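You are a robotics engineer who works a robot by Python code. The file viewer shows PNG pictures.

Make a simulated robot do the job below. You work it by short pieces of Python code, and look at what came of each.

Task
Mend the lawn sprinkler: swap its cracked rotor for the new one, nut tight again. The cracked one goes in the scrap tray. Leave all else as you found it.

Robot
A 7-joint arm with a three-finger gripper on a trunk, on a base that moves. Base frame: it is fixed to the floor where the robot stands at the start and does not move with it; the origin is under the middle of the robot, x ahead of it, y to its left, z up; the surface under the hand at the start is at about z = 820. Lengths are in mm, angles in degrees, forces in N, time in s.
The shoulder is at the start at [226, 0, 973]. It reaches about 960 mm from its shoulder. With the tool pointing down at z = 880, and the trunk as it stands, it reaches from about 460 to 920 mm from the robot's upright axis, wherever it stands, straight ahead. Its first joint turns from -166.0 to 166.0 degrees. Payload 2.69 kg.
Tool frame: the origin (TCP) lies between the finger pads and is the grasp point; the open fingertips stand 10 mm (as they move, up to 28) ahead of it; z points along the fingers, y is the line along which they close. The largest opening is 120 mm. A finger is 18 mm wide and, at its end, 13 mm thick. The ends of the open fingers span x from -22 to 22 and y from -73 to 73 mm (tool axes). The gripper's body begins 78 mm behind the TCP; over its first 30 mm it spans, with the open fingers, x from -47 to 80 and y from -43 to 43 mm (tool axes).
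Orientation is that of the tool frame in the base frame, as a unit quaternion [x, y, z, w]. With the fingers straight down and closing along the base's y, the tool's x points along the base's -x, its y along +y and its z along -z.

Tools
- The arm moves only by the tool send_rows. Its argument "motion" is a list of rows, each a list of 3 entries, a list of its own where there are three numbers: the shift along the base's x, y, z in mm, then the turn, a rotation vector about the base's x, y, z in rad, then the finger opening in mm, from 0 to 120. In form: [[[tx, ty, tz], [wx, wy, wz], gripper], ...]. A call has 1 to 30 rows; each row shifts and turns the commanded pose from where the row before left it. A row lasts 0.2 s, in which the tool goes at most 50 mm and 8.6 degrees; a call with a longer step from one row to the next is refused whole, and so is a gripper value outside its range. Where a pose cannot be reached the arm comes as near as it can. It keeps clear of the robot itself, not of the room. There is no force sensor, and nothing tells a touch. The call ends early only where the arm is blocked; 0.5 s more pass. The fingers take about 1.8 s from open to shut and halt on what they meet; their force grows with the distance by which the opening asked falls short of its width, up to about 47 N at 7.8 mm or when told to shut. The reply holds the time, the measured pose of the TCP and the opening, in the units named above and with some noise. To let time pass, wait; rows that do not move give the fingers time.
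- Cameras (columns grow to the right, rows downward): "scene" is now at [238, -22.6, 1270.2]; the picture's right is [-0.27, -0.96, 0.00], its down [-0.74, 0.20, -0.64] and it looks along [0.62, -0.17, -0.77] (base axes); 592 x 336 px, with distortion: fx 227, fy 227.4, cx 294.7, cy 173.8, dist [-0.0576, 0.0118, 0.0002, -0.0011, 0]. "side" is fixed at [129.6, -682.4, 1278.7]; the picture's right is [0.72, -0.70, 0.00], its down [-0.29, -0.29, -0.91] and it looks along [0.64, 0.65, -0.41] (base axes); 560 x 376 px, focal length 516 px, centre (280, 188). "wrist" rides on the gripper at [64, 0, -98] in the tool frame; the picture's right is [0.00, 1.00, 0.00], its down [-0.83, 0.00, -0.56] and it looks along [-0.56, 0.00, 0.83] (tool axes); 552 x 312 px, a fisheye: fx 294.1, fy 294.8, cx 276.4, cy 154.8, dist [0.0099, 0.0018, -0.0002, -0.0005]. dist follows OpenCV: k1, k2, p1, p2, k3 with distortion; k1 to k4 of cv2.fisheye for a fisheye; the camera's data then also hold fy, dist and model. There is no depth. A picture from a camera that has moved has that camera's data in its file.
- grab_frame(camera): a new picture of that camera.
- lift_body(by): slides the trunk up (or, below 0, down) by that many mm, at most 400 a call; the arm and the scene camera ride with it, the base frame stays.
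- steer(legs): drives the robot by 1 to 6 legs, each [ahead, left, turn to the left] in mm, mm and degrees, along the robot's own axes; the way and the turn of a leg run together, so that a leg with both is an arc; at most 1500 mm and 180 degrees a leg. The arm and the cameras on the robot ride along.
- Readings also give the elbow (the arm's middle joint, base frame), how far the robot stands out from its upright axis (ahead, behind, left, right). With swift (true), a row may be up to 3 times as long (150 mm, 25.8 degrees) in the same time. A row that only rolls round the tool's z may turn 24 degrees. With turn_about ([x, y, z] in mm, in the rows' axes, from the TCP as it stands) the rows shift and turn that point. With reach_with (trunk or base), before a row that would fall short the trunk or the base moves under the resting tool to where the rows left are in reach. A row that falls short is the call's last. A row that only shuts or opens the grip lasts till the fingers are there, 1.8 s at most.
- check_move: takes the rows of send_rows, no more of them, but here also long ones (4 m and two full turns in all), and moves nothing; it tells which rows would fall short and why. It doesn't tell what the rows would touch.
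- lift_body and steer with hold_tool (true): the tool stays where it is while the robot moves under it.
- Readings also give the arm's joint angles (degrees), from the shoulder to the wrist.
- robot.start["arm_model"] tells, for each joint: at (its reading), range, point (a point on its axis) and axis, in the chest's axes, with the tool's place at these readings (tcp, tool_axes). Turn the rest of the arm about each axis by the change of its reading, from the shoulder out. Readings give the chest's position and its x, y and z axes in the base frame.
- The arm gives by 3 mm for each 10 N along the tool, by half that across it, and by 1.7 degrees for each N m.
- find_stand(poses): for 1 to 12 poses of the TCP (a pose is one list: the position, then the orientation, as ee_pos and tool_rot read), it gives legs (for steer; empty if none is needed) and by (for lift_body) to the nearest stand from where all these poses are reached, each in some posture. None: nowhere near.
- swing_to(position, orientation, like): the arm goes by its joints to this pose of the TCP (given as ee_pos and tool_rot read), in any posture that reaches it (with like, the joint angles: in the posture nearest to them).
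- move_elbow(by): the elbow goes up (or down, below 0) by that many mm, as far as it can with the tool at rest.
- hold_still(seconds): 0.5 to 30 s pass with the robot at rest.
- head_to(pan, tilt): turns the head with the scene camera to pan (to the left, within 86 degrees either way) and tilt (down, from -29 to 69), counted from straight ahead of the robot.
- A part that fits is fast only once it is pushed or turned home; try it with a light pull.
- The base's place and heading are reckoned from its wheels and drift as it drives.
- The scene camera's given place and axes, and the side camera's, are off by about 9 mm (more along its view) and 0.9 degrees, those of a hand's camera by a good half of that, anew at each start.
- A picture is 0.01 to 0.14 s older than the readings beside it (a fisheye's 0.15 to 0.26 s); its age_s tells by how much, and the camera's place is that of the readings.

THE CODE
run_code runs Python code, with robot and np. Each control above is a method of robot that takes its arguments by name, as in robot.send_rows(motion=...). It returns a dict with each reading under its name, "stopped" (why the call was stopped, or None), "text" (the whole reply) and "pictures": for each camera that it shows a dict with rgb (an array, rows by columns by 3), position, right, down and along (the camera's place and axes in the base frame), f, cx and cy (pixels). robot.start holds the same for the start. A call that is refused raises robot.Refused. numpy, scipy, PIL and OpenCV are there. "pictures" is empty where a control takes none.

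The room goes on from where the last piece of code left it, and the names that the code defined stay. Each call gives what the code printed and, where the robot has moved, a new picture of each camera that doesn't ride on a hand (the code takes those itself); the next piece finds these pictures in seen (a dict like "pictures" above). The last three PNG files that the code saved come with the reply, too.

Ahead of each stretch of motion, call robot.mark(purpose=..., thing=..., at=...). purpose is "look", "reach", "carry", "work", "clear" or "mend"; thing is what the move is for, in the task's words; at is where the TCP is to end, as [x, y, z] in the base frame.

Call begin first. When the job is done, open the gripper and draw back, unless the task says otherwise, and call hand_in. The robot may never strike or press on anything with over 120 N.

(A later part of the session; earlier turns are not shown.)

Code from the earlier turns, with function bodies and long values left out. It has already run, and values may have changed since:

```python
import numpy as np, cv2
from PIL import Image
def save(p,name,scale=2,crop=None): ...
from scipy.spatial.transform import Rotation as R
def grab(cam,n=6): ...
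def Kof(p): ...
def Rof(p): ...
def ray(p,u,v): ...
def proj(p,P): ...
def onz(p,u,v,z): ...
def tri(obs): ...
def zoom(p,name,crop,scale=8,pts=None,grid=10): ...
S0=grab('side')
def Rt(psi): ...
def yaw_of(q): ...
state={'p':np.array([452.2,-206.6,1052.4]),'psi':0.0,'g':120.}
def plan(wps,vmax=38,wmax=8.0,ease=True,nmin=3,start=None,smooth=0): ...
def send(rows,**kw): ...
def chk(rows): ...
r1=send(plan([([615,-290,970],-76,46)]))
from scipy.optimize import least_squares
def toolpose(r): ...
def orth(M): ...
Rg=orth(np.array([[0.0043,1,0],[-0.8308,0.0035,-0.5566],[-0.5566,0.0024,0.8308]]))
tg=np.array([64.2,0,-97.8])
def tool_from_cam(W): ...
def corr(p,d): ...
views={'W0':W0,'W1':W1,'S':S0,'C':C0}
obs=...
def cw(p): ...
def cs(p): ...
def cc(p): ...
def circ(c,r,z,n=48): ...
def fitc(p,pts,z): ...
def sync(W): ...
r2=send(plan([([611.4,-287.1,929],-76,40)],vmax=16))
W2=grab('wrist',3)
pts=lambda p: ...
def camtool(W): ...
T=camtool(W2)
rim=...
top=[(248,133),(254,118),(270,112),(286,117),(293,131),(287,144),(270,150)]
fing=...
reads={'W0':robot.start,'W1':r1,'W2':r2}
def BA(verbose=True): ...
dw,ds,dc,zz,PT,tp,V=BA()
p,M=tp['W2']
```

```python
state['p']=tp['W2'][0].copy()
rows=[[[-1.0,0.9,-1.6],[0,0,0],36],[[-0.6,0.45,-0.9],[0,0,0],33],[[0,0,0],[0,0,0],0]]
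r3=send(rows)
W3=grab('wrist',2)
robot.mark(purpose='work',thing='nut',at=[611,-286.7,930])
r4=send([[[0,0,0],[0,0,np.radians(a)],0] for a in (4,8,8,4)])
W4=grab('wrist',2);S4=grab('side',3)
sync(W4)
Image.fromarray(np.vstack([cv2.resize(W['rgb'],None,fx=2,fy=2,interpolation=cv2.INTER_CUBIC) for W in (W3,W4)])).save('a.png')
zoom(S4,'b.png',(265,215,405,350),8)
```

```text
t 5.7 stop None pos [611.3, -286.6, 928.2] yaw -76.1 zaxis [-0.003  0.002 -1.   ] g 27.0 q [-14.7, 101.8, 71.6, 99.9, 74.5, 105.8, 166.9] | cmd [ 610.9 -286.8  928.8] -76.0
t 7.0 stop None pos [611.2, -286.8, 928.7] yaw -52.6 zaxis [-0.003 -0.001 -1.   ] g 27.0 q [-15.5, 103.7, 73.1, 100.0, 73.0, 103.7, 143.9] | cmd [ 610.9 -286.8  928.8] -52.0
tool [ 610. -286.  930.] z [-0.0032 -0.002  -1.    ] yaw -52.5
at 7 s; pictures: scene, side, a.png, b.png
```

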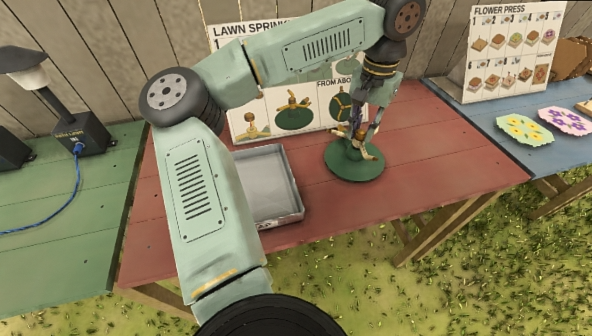

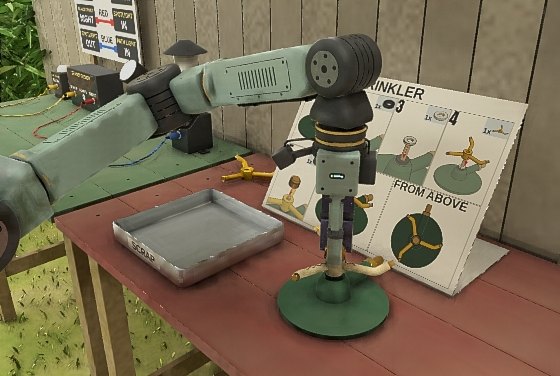

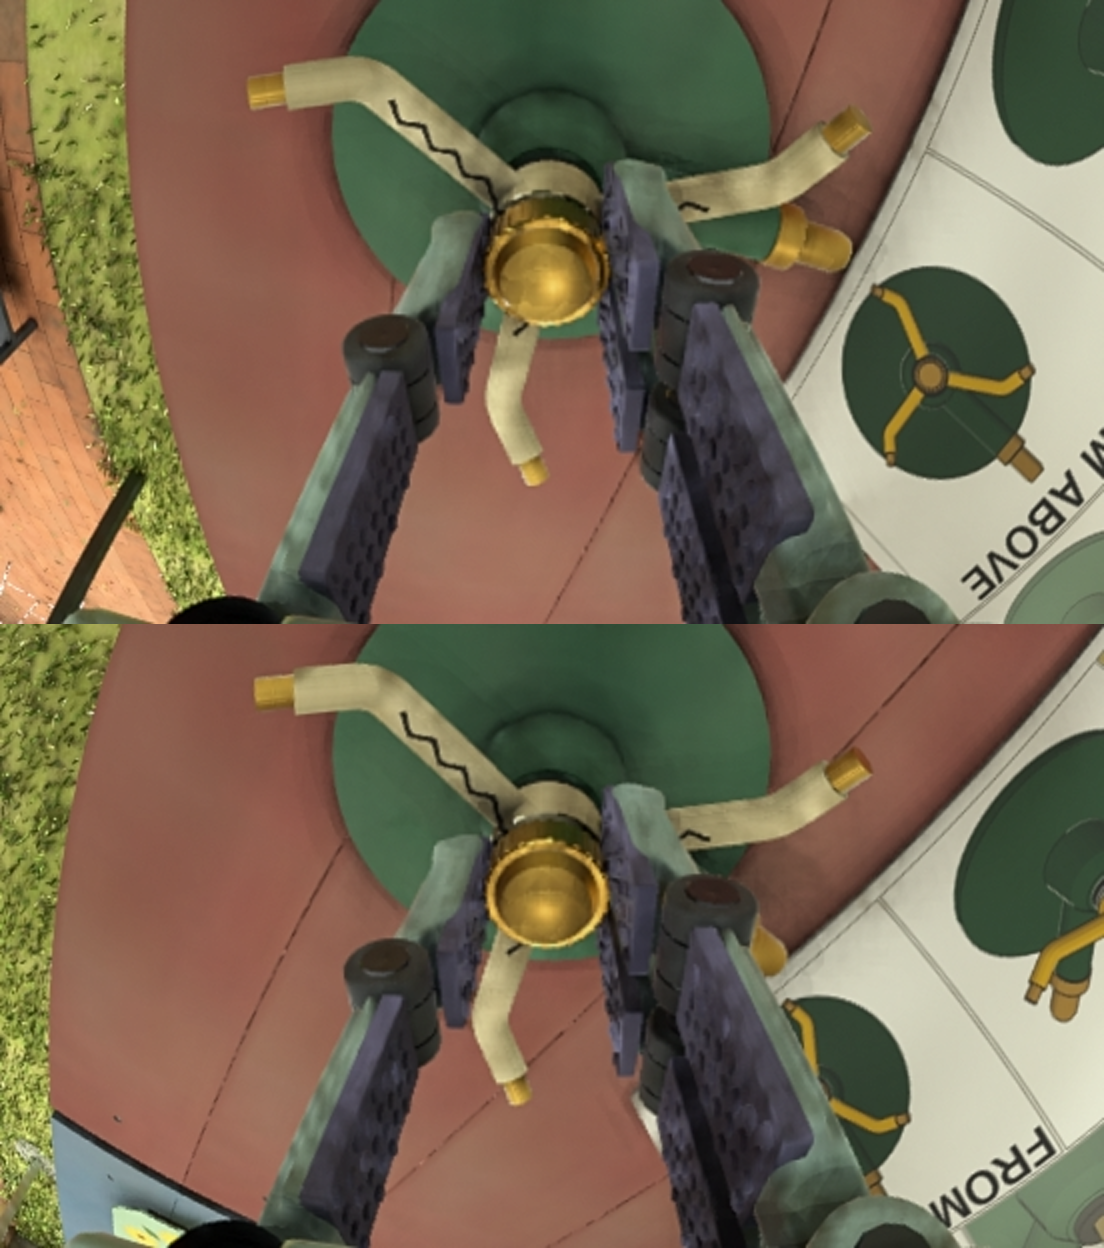

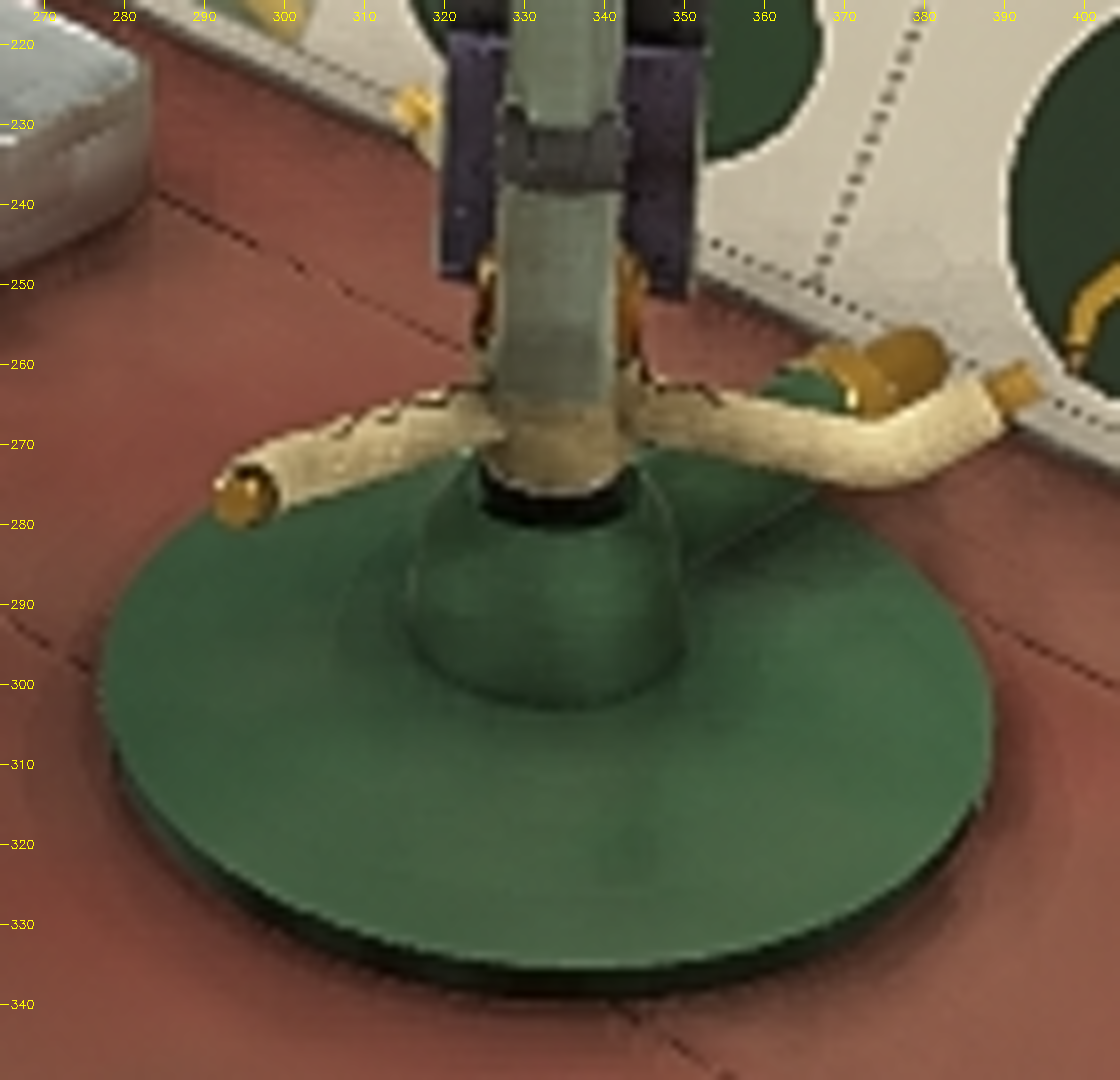

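```python
def roll(total,g,step=22):
    n=int(np.ceil(abs(total)/step))+1; w=np.ones(n); w[0]=w[-1]=0.5
    return [[[0.,0.,0.],[0.,0.,float(np.radians(total*x/w.sum()))],g] for x in w]
rows=roll(302,0)
c=chk(rows)
if 'every row' in c['text']:
    r5=send(rows)
    W5=grab('wrist',2);S5=grab('side',4)
    sync(W5)
    save(W5,'a.png',2)
    zoom(S5,'b.png',(265,215,405,350),8)
```

```text
15 every row is in reach
t 10.4 stop None pos [610.6, -286.7, 929.0] yaw -110.2 zaxis [ 0.003  0.002 -1.   ] g 27.0 q [-18.2, 115.5, 82.1, 100.1, 63.7, 92.7, -154.1] | cmd [ 610.9 -286.8  928.8] 250.0
tool [ 609.5 -285.6  930.7] z [ 0.0021  0.0018 -1.    ] yaw -110.1
at 10 s; pictures: scene, side, a.png, b.png
```

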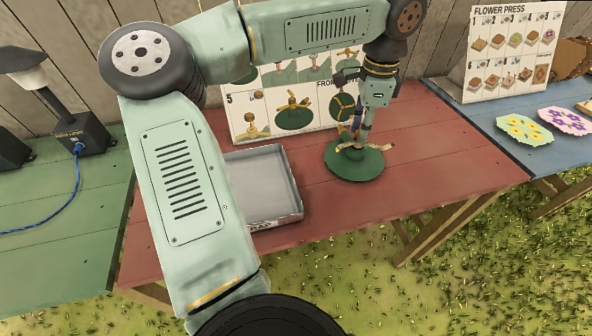

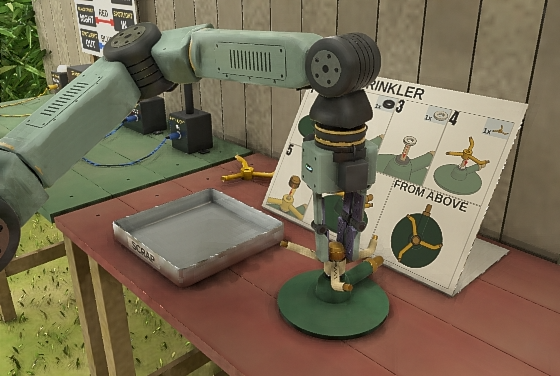

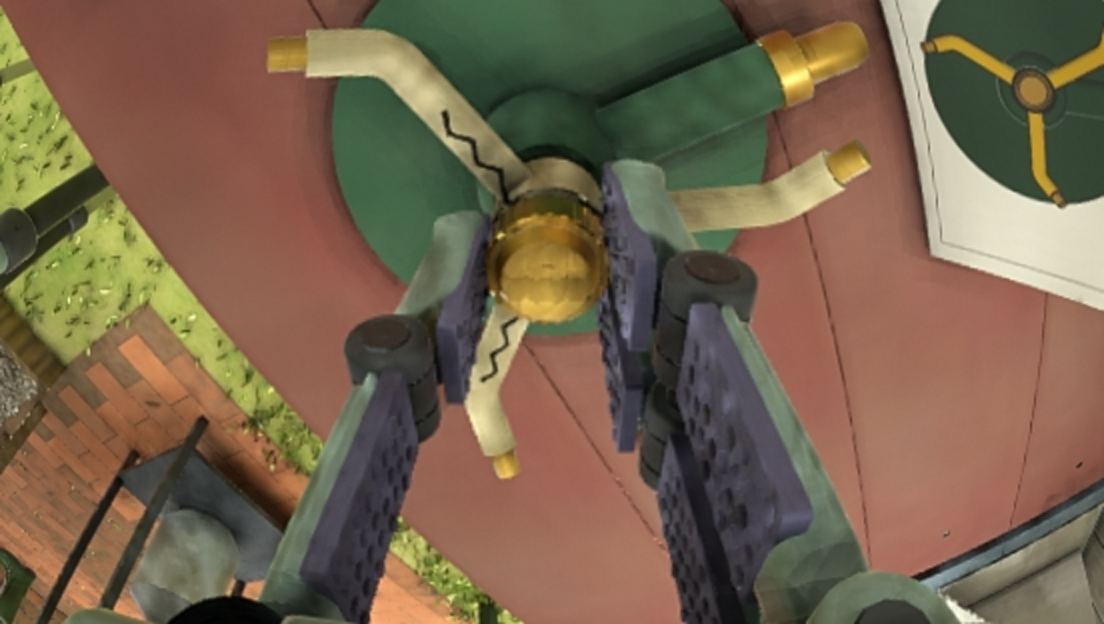

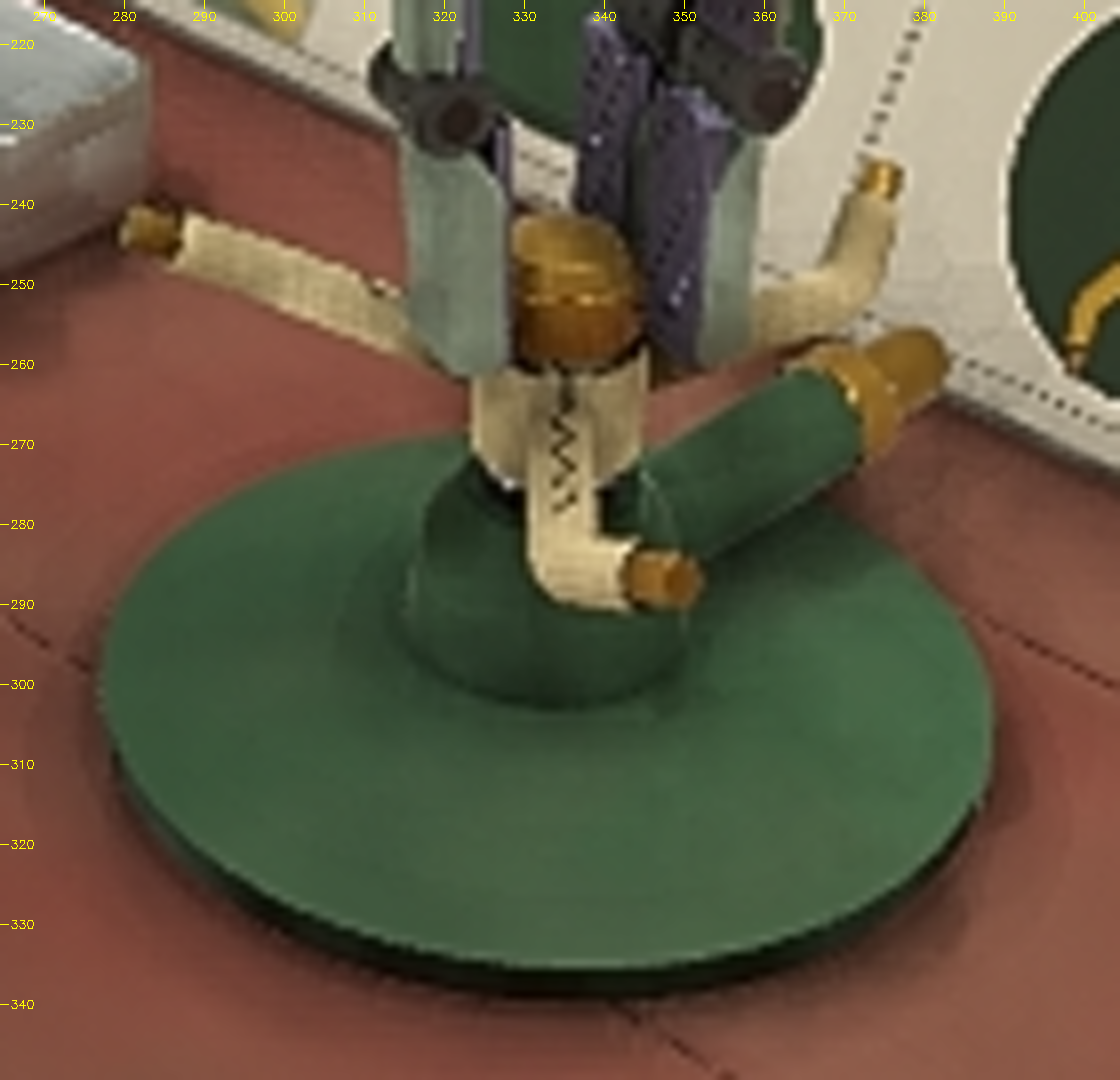

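```python
r6=send([[[0,0,2],[0,0,0],0],[[0,0,2.5],[0,0,0],0]])
W6=grab('wrist',2);S6=grab('side',4)
sync(W6)
def strip(ps,name,crop,scale):
    x0,y0,x1,y1=crop
    Image.fromarray(np.hstack([cv2.resize(p['rgb'][y0:y1,x0:x1],None,fx=scale,fy=scale,interpolation=cv2.INTER_CUBIC) for p in ps])).save(name)
strip([W5,W6],'a.png',(220,50,330,180),6)
strip([S0,S5,S6],'b.png',(310,230,360,345),8)
```

```text
t 10.9 stop None pos [610.6, -286.8, 929.0] yaw -110.1 zaxis [ 0.002  0.001 -1.   ] g 27.0 q [-18.1, 115.6, 82.1, 100.1, 63.6, 92.7, -154.3] | cmd [ 610.9 -286.8  933.3] 250.0
tool [ 609.5 -285.6  930.8] z [ 0.0021  0.0029 -1.    ] yaw -110.0
at 11 s; pictures: scene, side, a.png, b.png
```

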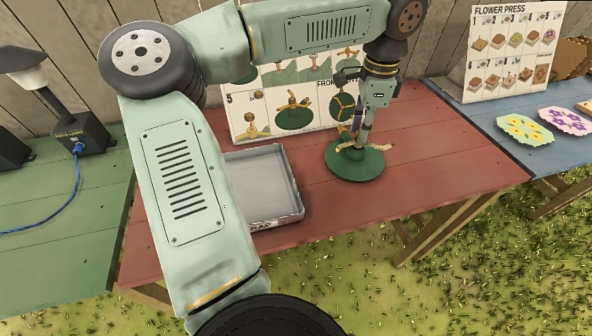

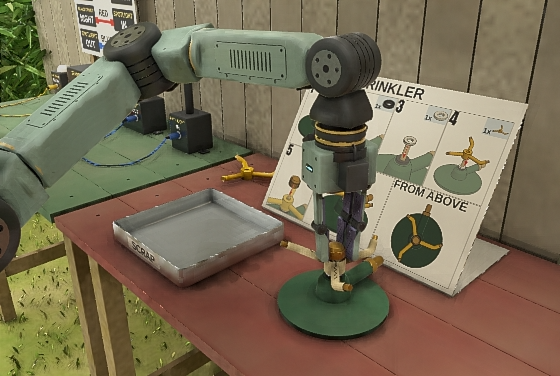

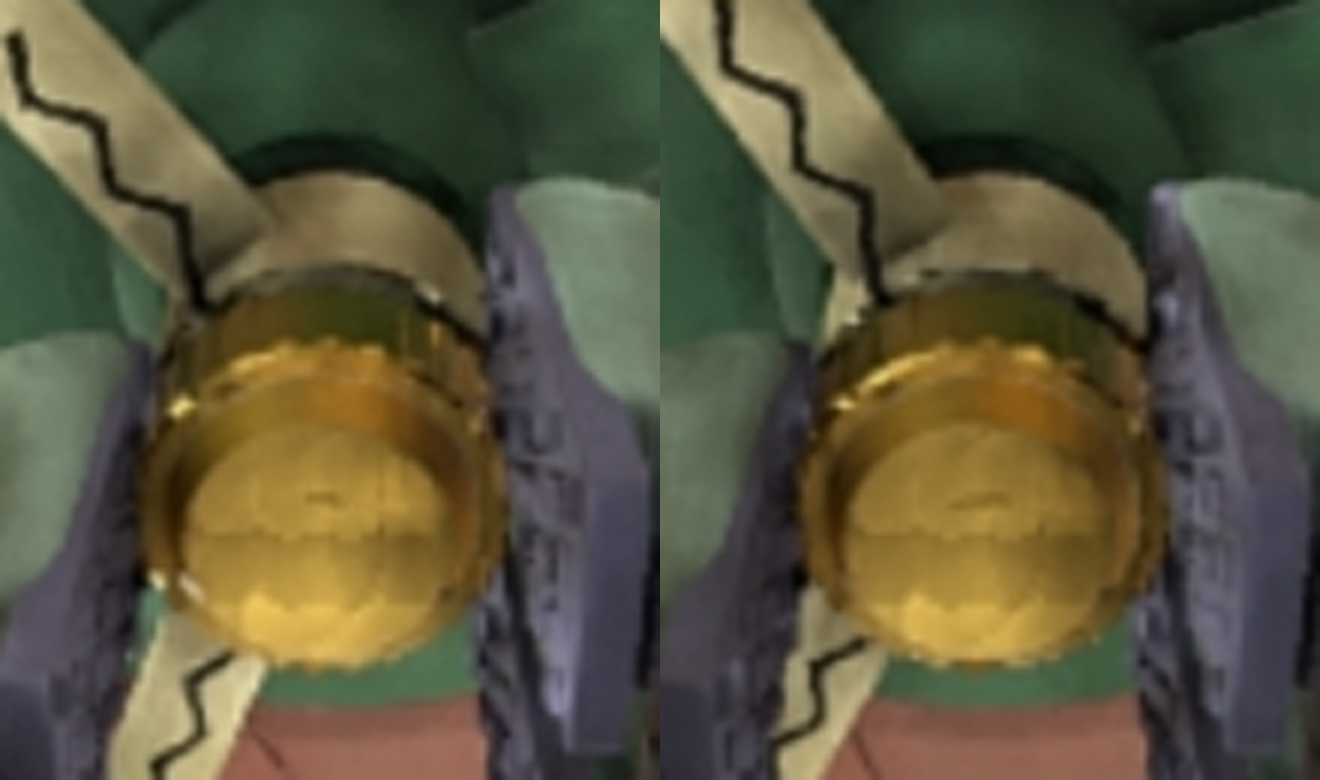

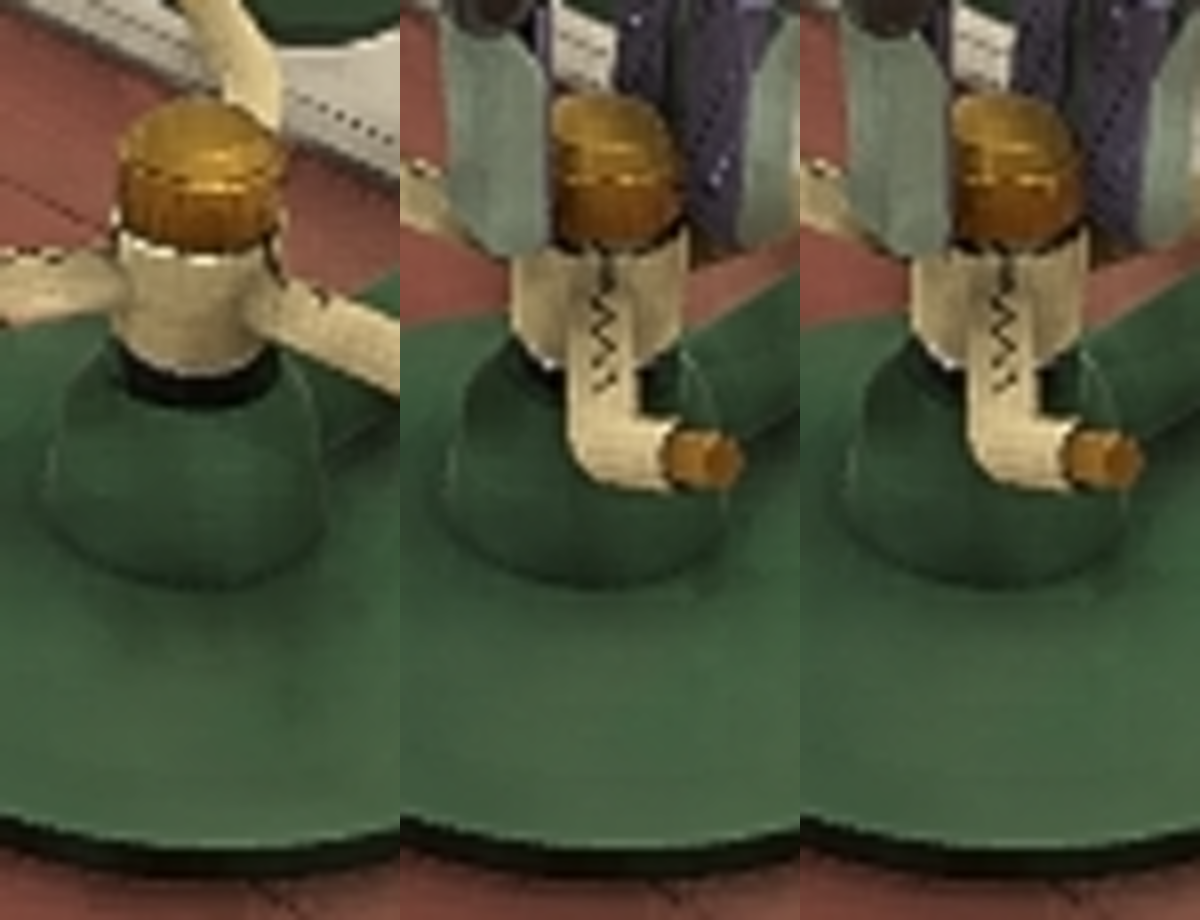

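```python
import time
rows=[[[0,0,-3.3],[0,0,0],0],[[0,0,0],[0,0,0],38]]+roll(-320,38,23.5)
c=chk(rows)
if 'every row' in c['text']:
    r7=send(rows)
    time.sleep(0.3)
    W7=grab('wrist',3);S7=grab('side',4)
    sync(W7)
    zoom(W7,'a.png',(200,60,350,190),7)
    strip([S0,S7],'b.png',(310,230,360,290),12)
```

```text
17 every row is in reach
t 14.9 stop None pos [609.4, -286.5, 928.0] yaw -70.2 zaxis [-0.003 -0.    -1.   ] g 37.3 q [-15.5, 103.2, 72.8, 100.3, 73.3, 103.9, 161.3] | cmd [ 610.9 -286.8  930. ] -70.0
tool [ 610.  -286.4  928.6] z [-0.001  -0.0011 -1.    ] yaw -70.1
at 15 s; pictures: scene, side, a.png, b.png
```

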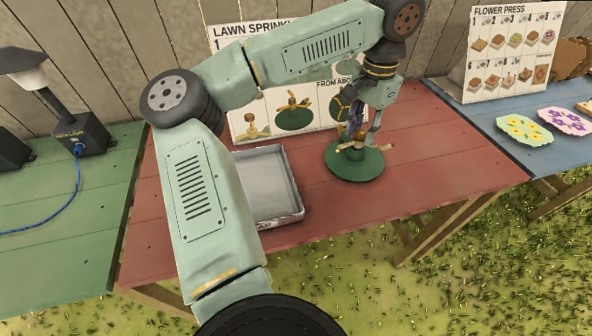

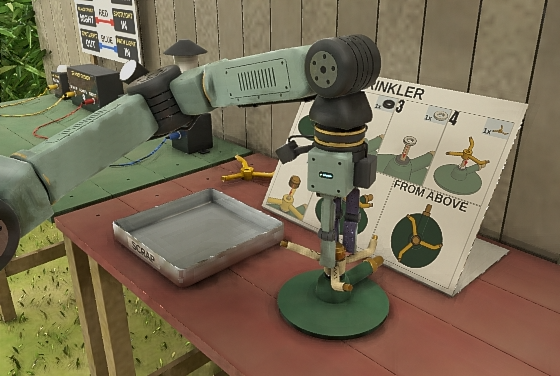

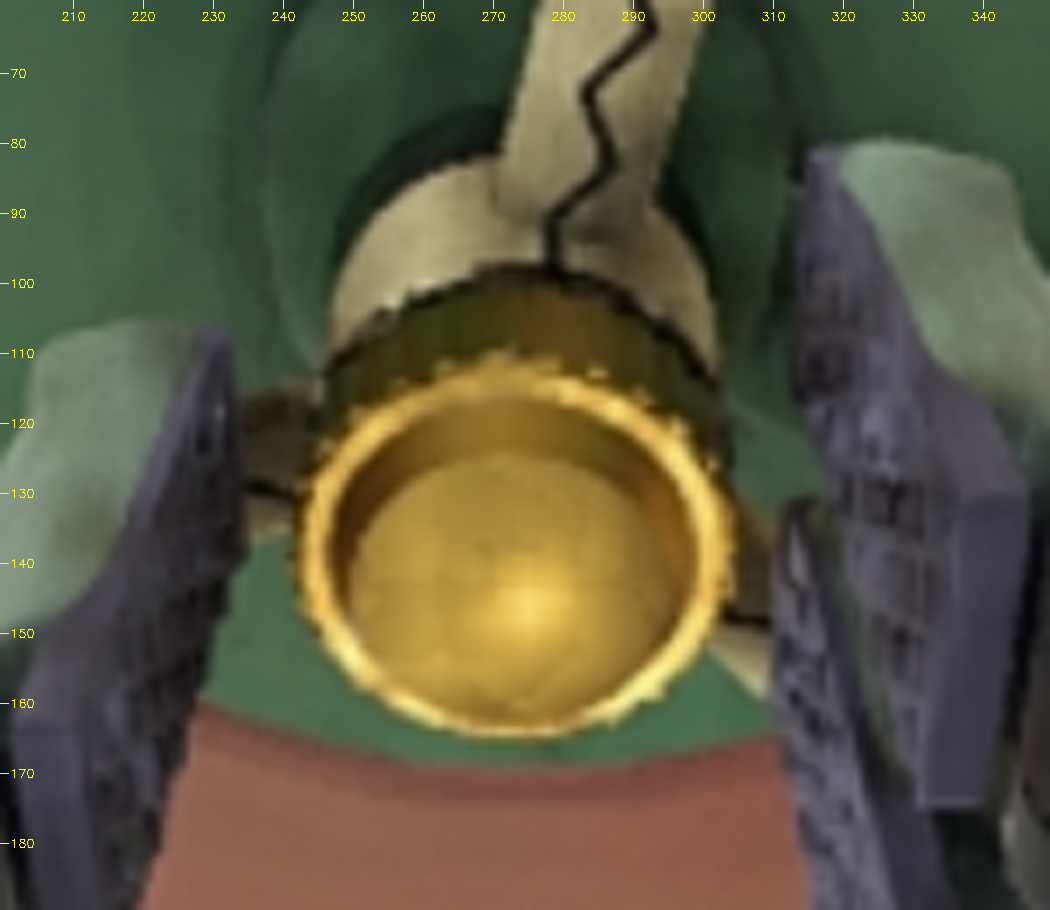

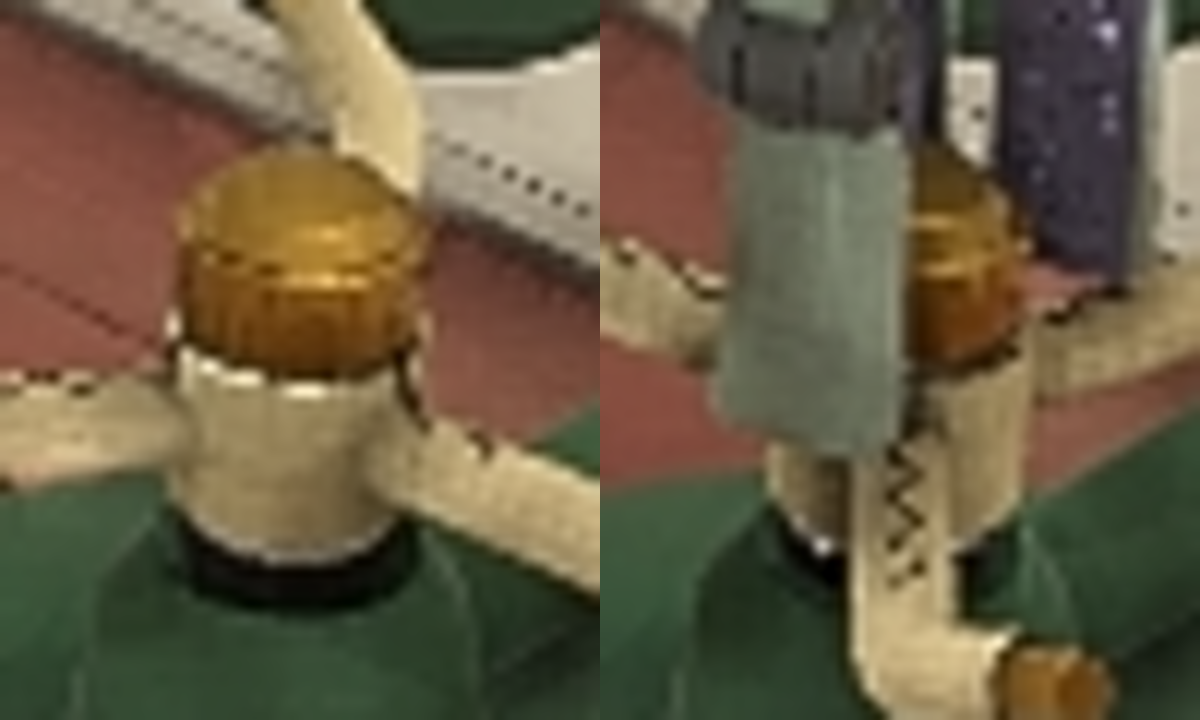

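```python
T=camtool(W7)
rim=[(241.5,138),(245,151),(256,161),(273,165),(290,160),(300,151),(304,136),(299,123),(288,114),(272,111),(256,115),(245,125)]
for z in (15,16,17,18,19): print(z,fitc(T,rim,z))
rim2=[(239.7,127),(243,141),(255,150),(271,153),(286,149),(297,140),(301,124),(296,110),(286,102.5),(270,99.5),(252,104),(243,114)]
print(fitc(T,rim2,21))
strip([W3,W4,W6,W7],'a.png',(235,85,315,175),4)
```

```text
15 (array([-1.1, -0.2]), np.float64(14.1), np.float64(0.11))
16 (array([-1.7, -0.2]), np.float64(14.2), np.float64(0.11))
17 (array([-2.3, -0.2]), np.float64(14.3), np.float64(0.11))
18 (array([-2.9, -0.3]), np.float64(14.4), np.float64(0.11))
19 (array([-3.5, -0.3]), np.float64(14.6), np.float64(0.11))
(array([ 1.7, -1.4]), np.float64(14.3), np.float64(0.27))
at 15 s; pictures: a.png
```

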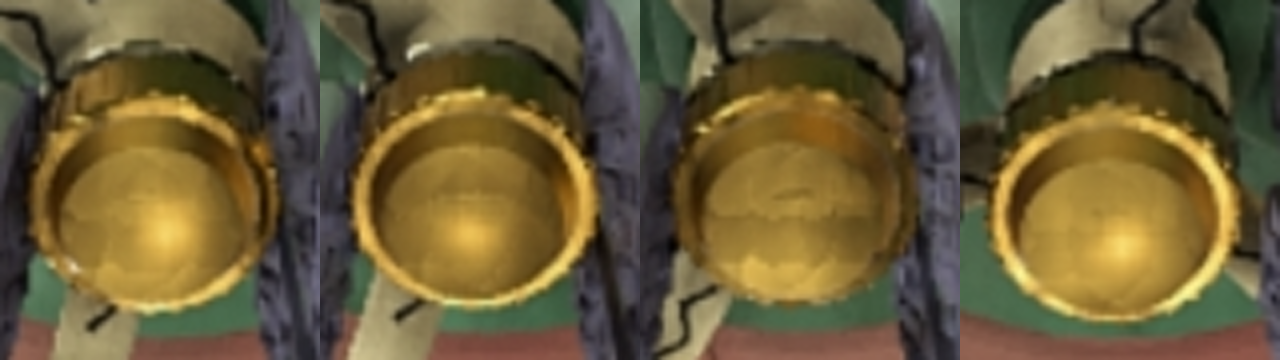

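```python
state['p'][2]=928.6
rows=[[[0.6,-1.0,1.4],[0,0,0],33],[[0,0,0],[0,0,0],0],[[0,0,3.0],[0,0,np.radians(6)],0]]+roll(154,0)[0:]
r8=send(rows)
time.sleep(0.3)
W8=grab('wrist',2);S8=grab('side',4)
sync(W8)
strip([W7,W8],'a.png',(220,50,330,180),6)
strip([S0,S7,S8],'b.png',(310,230,360,290),8)
```

```text
t 18.1 stop None pos [611.2, -287.4, 929.9] yaw 90.2 zaxis [ 0.    -0.003 -1.   ] g 26.7 q [-17.6, 112.6, 79.9, 99.9, 65.9, 95.4, 4.5] | cmd [ 611.5 -287.8  933. ] 90.0
tool [ 612.3 -287.9  930.2] z [-6.e-04 -7.e-04 -1.e+00] yaw 90.0
at 18 s; pictures: scene, side, a.png, b.png
```

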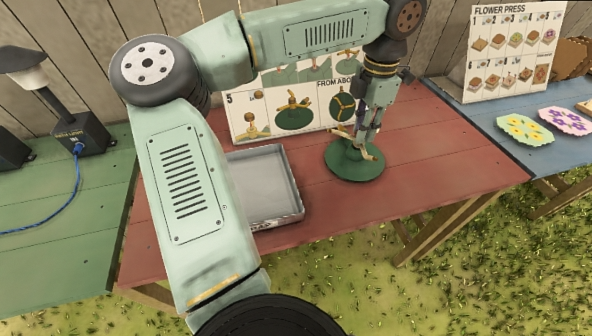

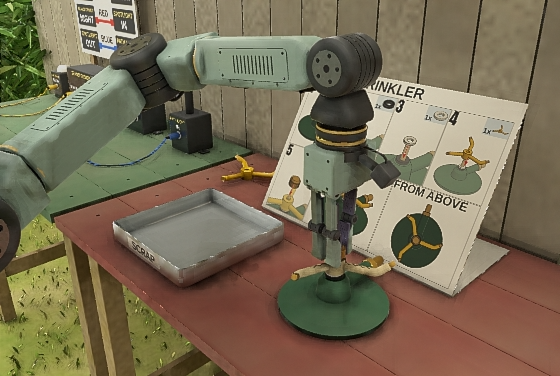

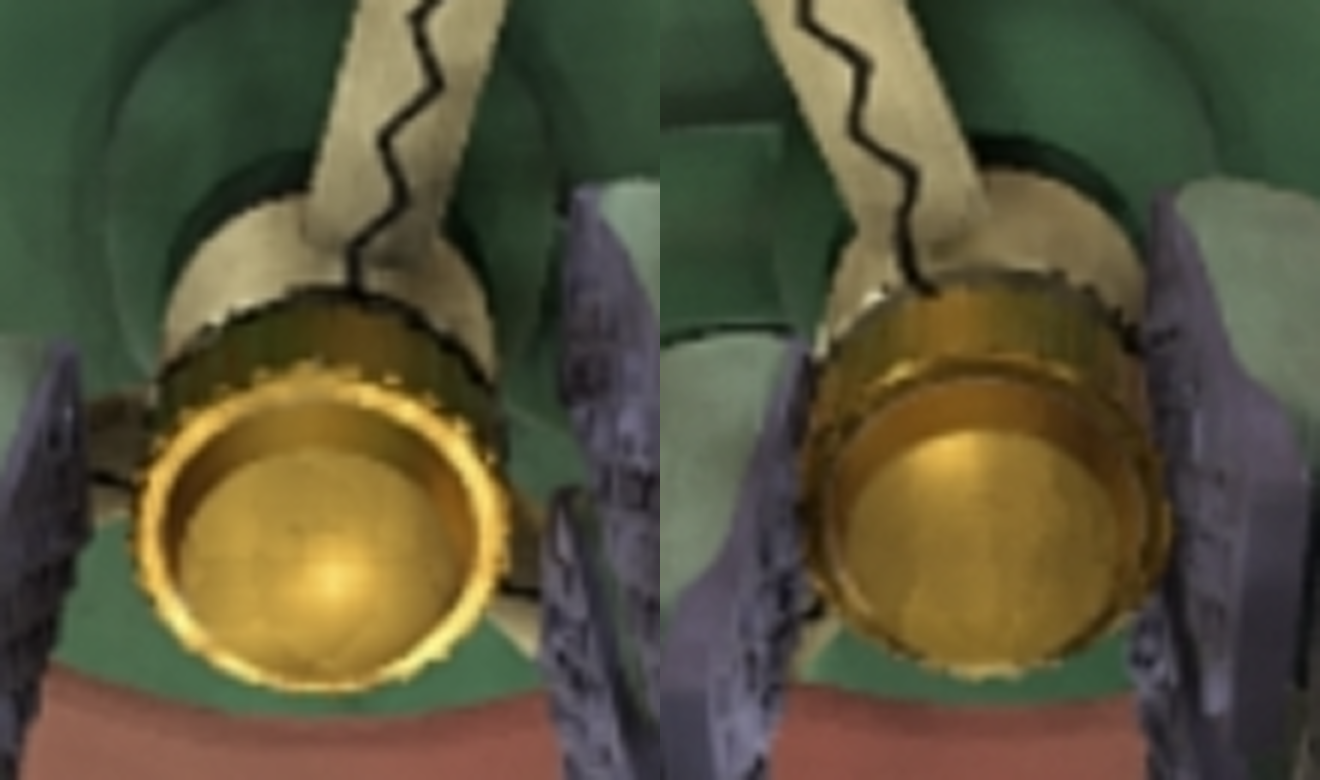

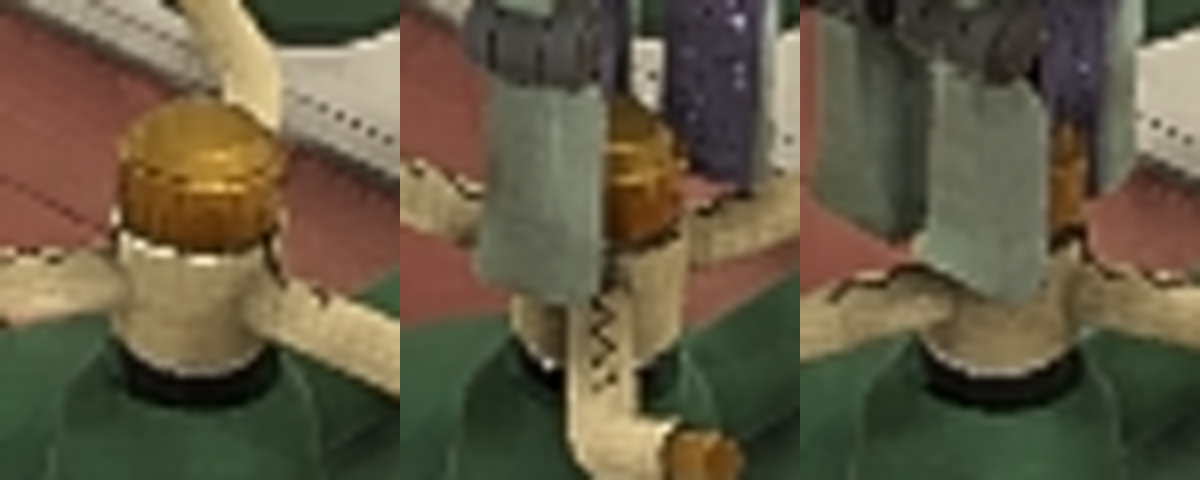

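```python
rows=roll(170,0)
c=chk(rows)
if 'every row' in c['text']:
    r9=send(rows)
    time.sleep(0.3)
    W9=grab('wrist',2);S9=grab('side',4)
    sync(W9)
    strip([W6,W9],'a.png',(220,50,330,180),6)
    strip([S0,S6,S9],'b.png',(310,230,360,290),8)
```

```text
9 every row is in reach
t 20.3 stop None pos [610.8, -287.2, 929.8] yaw -100.1 zaxis [ 0.  0. -1.] g 26.7 q [-18.2, 114.9, 81.4, 100.1, 64.0, 93.3, -164.6] | cmd [ 611.5 -287.8  933. ] 260.0
tool [ 610.2 -287.6  931.3] z [-2.0e-04 -1.5e-03 -1.0e+00] yaw -100.0
at 20 s; pictures: scene, side, a.png, b.png
```

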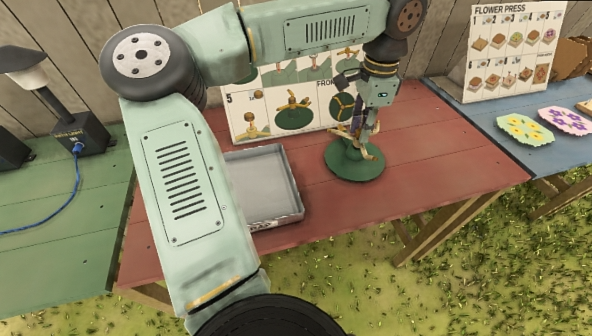

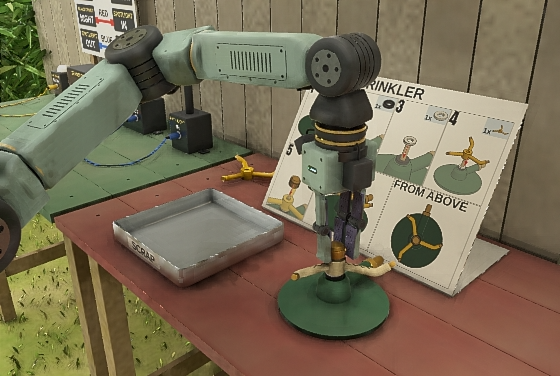

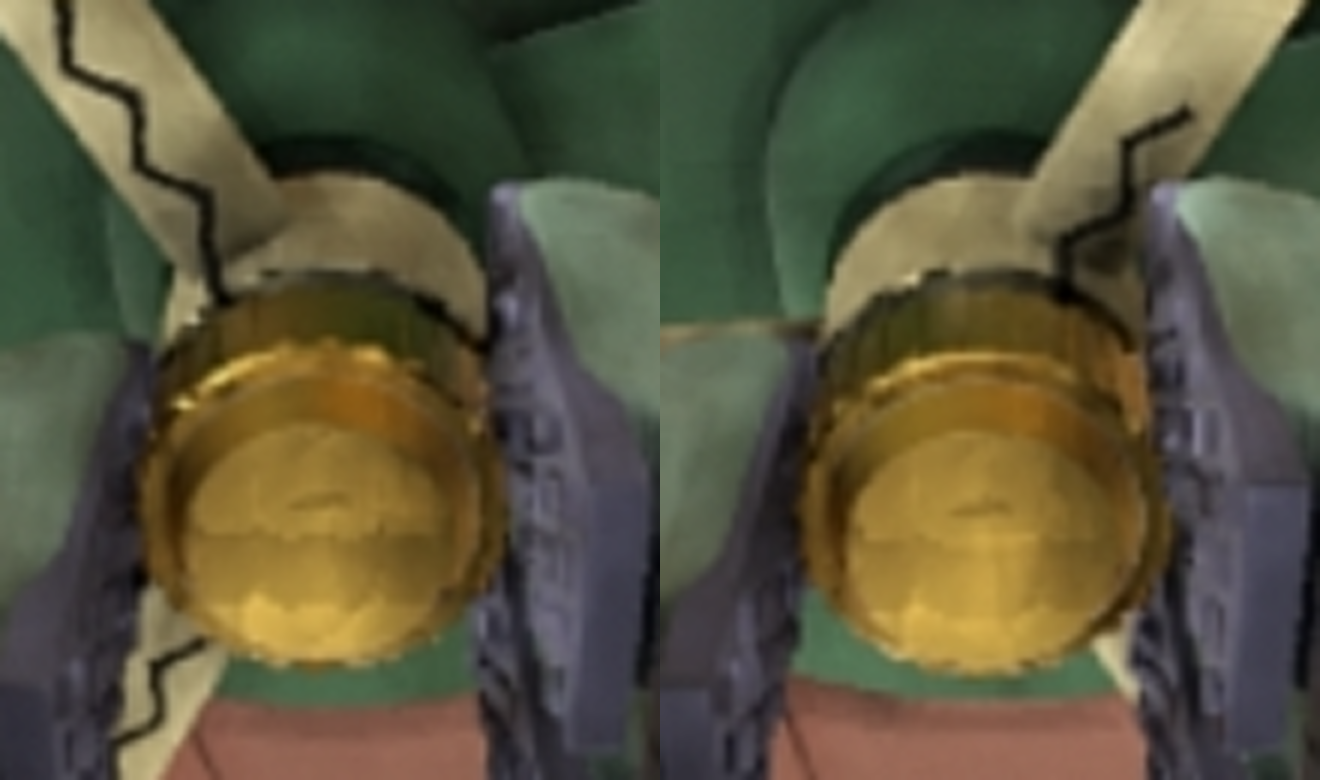

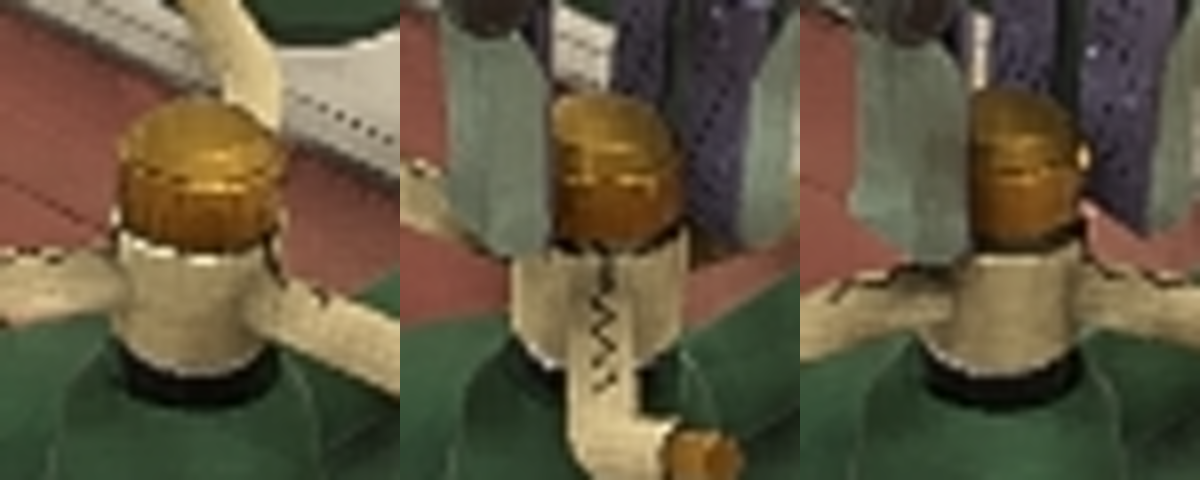

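```python
r10=send([[[0,0,1.5],[0,0,0],0],[[0,0,1.5],[0,0,0],0]])
time.sleep(0.3)
W10=grab('wrist',2);S10=grab('side',4)
sync(W10)
strip([S0,S9,S10],'b.png',(310,230,360,290),8)
```

```text
t 20.9 stop None pos [610.8, -287.2, 929.8] yaw -100.1 zaxis [-0.002 -0.001 -1.   ] g 26.7 q [-18.1, 114.9, 81.4, 100.0, 63.9, 93.4, -164.4] | cmd [ 611.5 -287.8  936. ] 260.0
tool [ 610.7 -286.3  930.3] z [-1.e-03 -9.e-04 -1.e+00] yaw -100.0
at 21 s; pictures: scene, side, b.png
```

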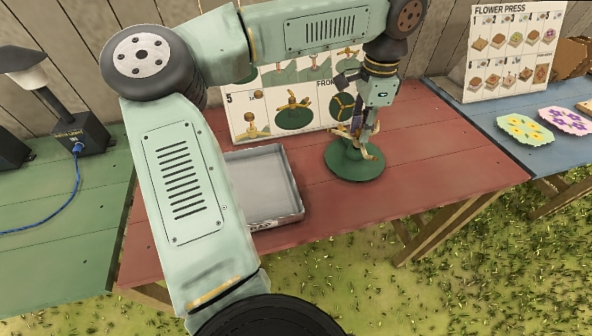

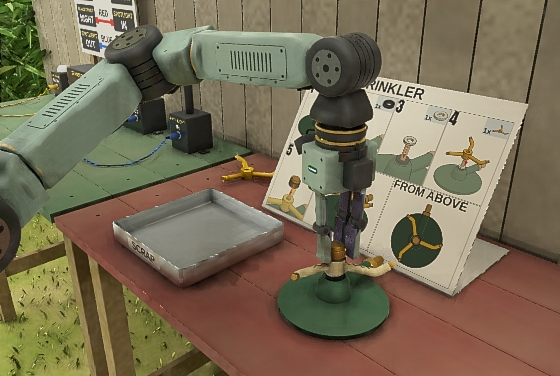

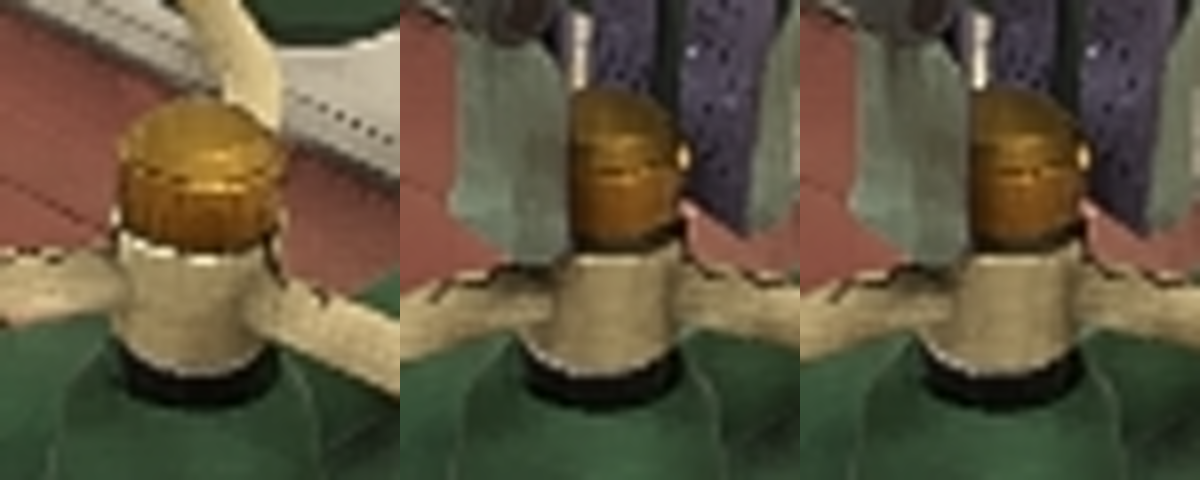

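```python
rows=[[[0,0,-4.6],[0,0,0],0],[[0,0,0],[0,0,0],38]]+roll(-330,38,23.6)
rows[-1][2]=33
rows+=[[[0,0,0],[0,0,0],0],[[0,0,4.0],[0,0,np.radians(6)],0]]+roll(104,0)
c=chk(rows)
if 'every row' in c['text']:
    r11=send(rows)
    time.sleep(0.3)
    W11=grab('wrist',2);S11=grab('side',4)
    sync(W11)
    strip([W9,W11],'a.png',(220,50,330,180),6)
    strip([S0,S9,S11],'b.png',(310,230,360,290),8)
```

```text
25 every row is in reach
t 27.6 stop None pos [611.3, -287.1, 930.3] yaw 40.0 zaxis [ 0.003 -0.001 -1.   ] g 26.7 q [-17.8, 113.1, 80.2, 100.0, 65.5, 94.8, 54.7] | cmd [ 611.5 -287.8  935.4] 40.0
tool [ 612.8 -286.8  932.1] z [ 0.0013 -0.0011 -1.    ] yaw 40.0
at 28 s; pictures: scene, side, a.png, b.png
```

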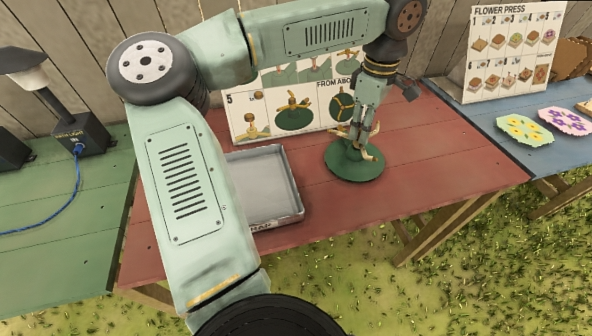

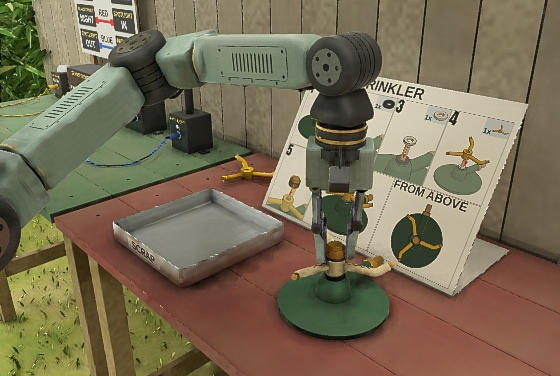

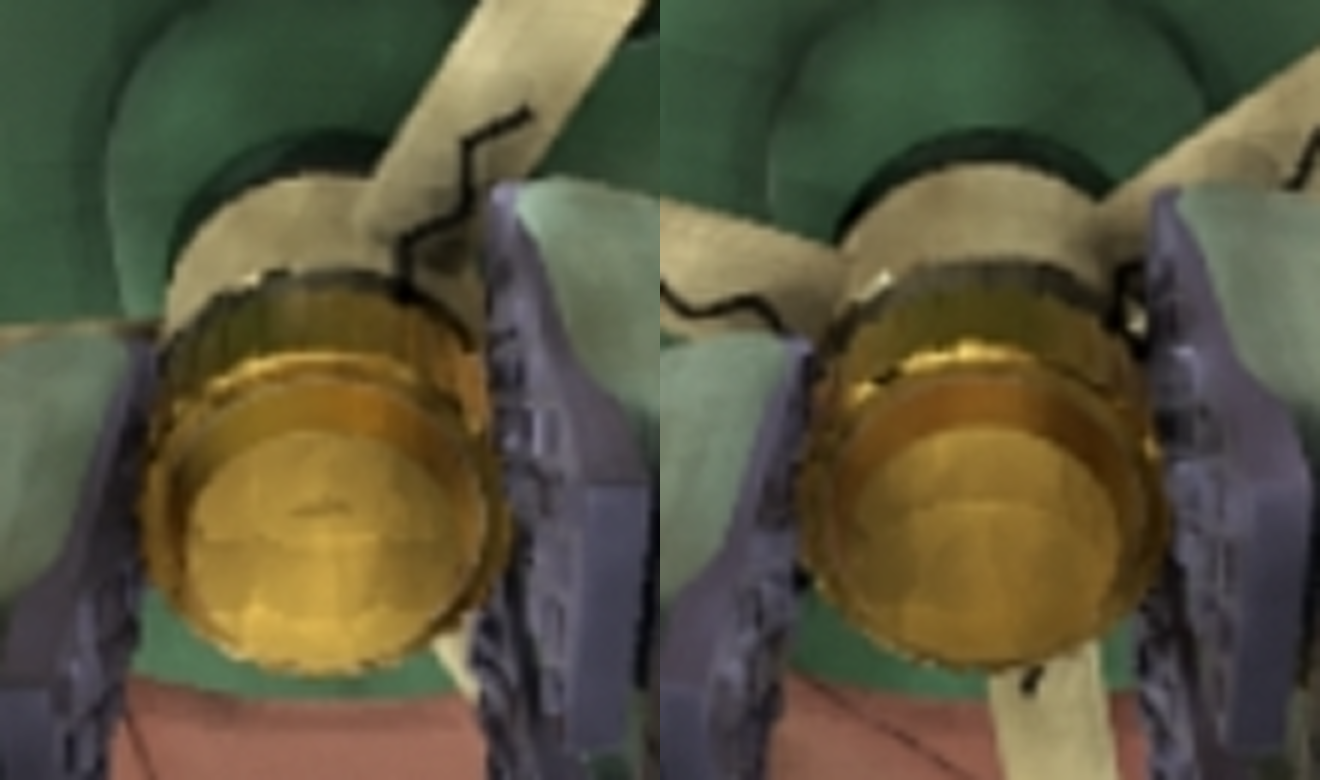

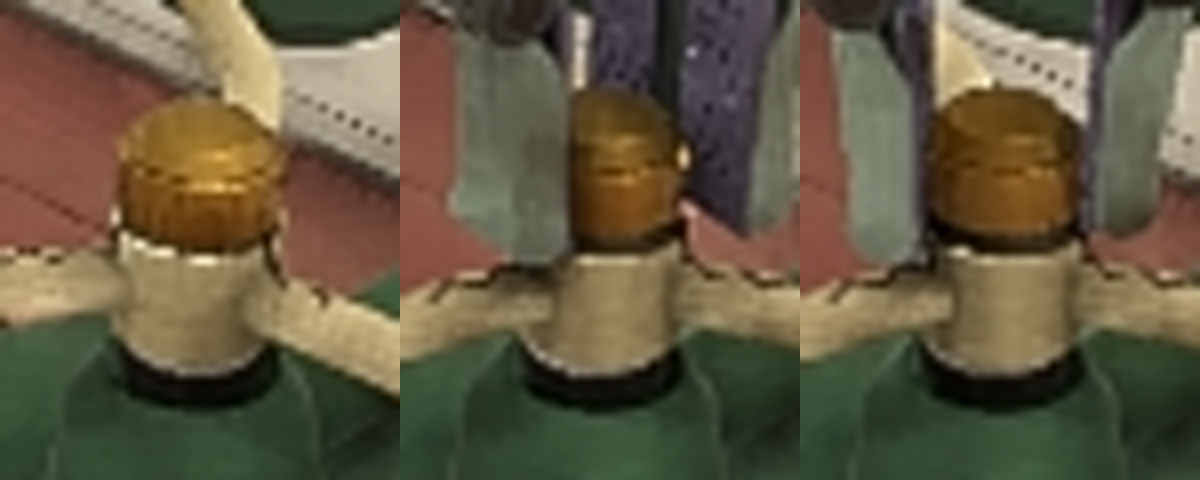

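```python
rows=roll(220,0)
c=chk(rows)
if 'every row' in c['text']:
    r12=send(rows)
    time.sleep(0.3)
    W12=grab('wrist',2);S12=grab('side',4)
    sync(W12)
    strip([W9,W12],'a.png',(220,50,330,180),6)
    strip([S0,S9,S12],'b.png',(310,230,360,290),8)
```

```text
11 every row is in reach
t 30.1 stop None pos [611.4, -286.4, 932.3] yaw -100.0 zaxis [-0.004 -0.001 -1.   ] g 26.7 q [-18.0, 115.3, 81.7, 99.7, 63.5, 93.2, -164.3] | cmd [ 611.5 -287.8  935.4] 260.0
tool [ 610.6 -286.6  931.4] z [-1.5e-03  8.0e-04 -1.0e+00] yaw -99.9
at 30 s; pictures: scene, side, a.png, b.png
```

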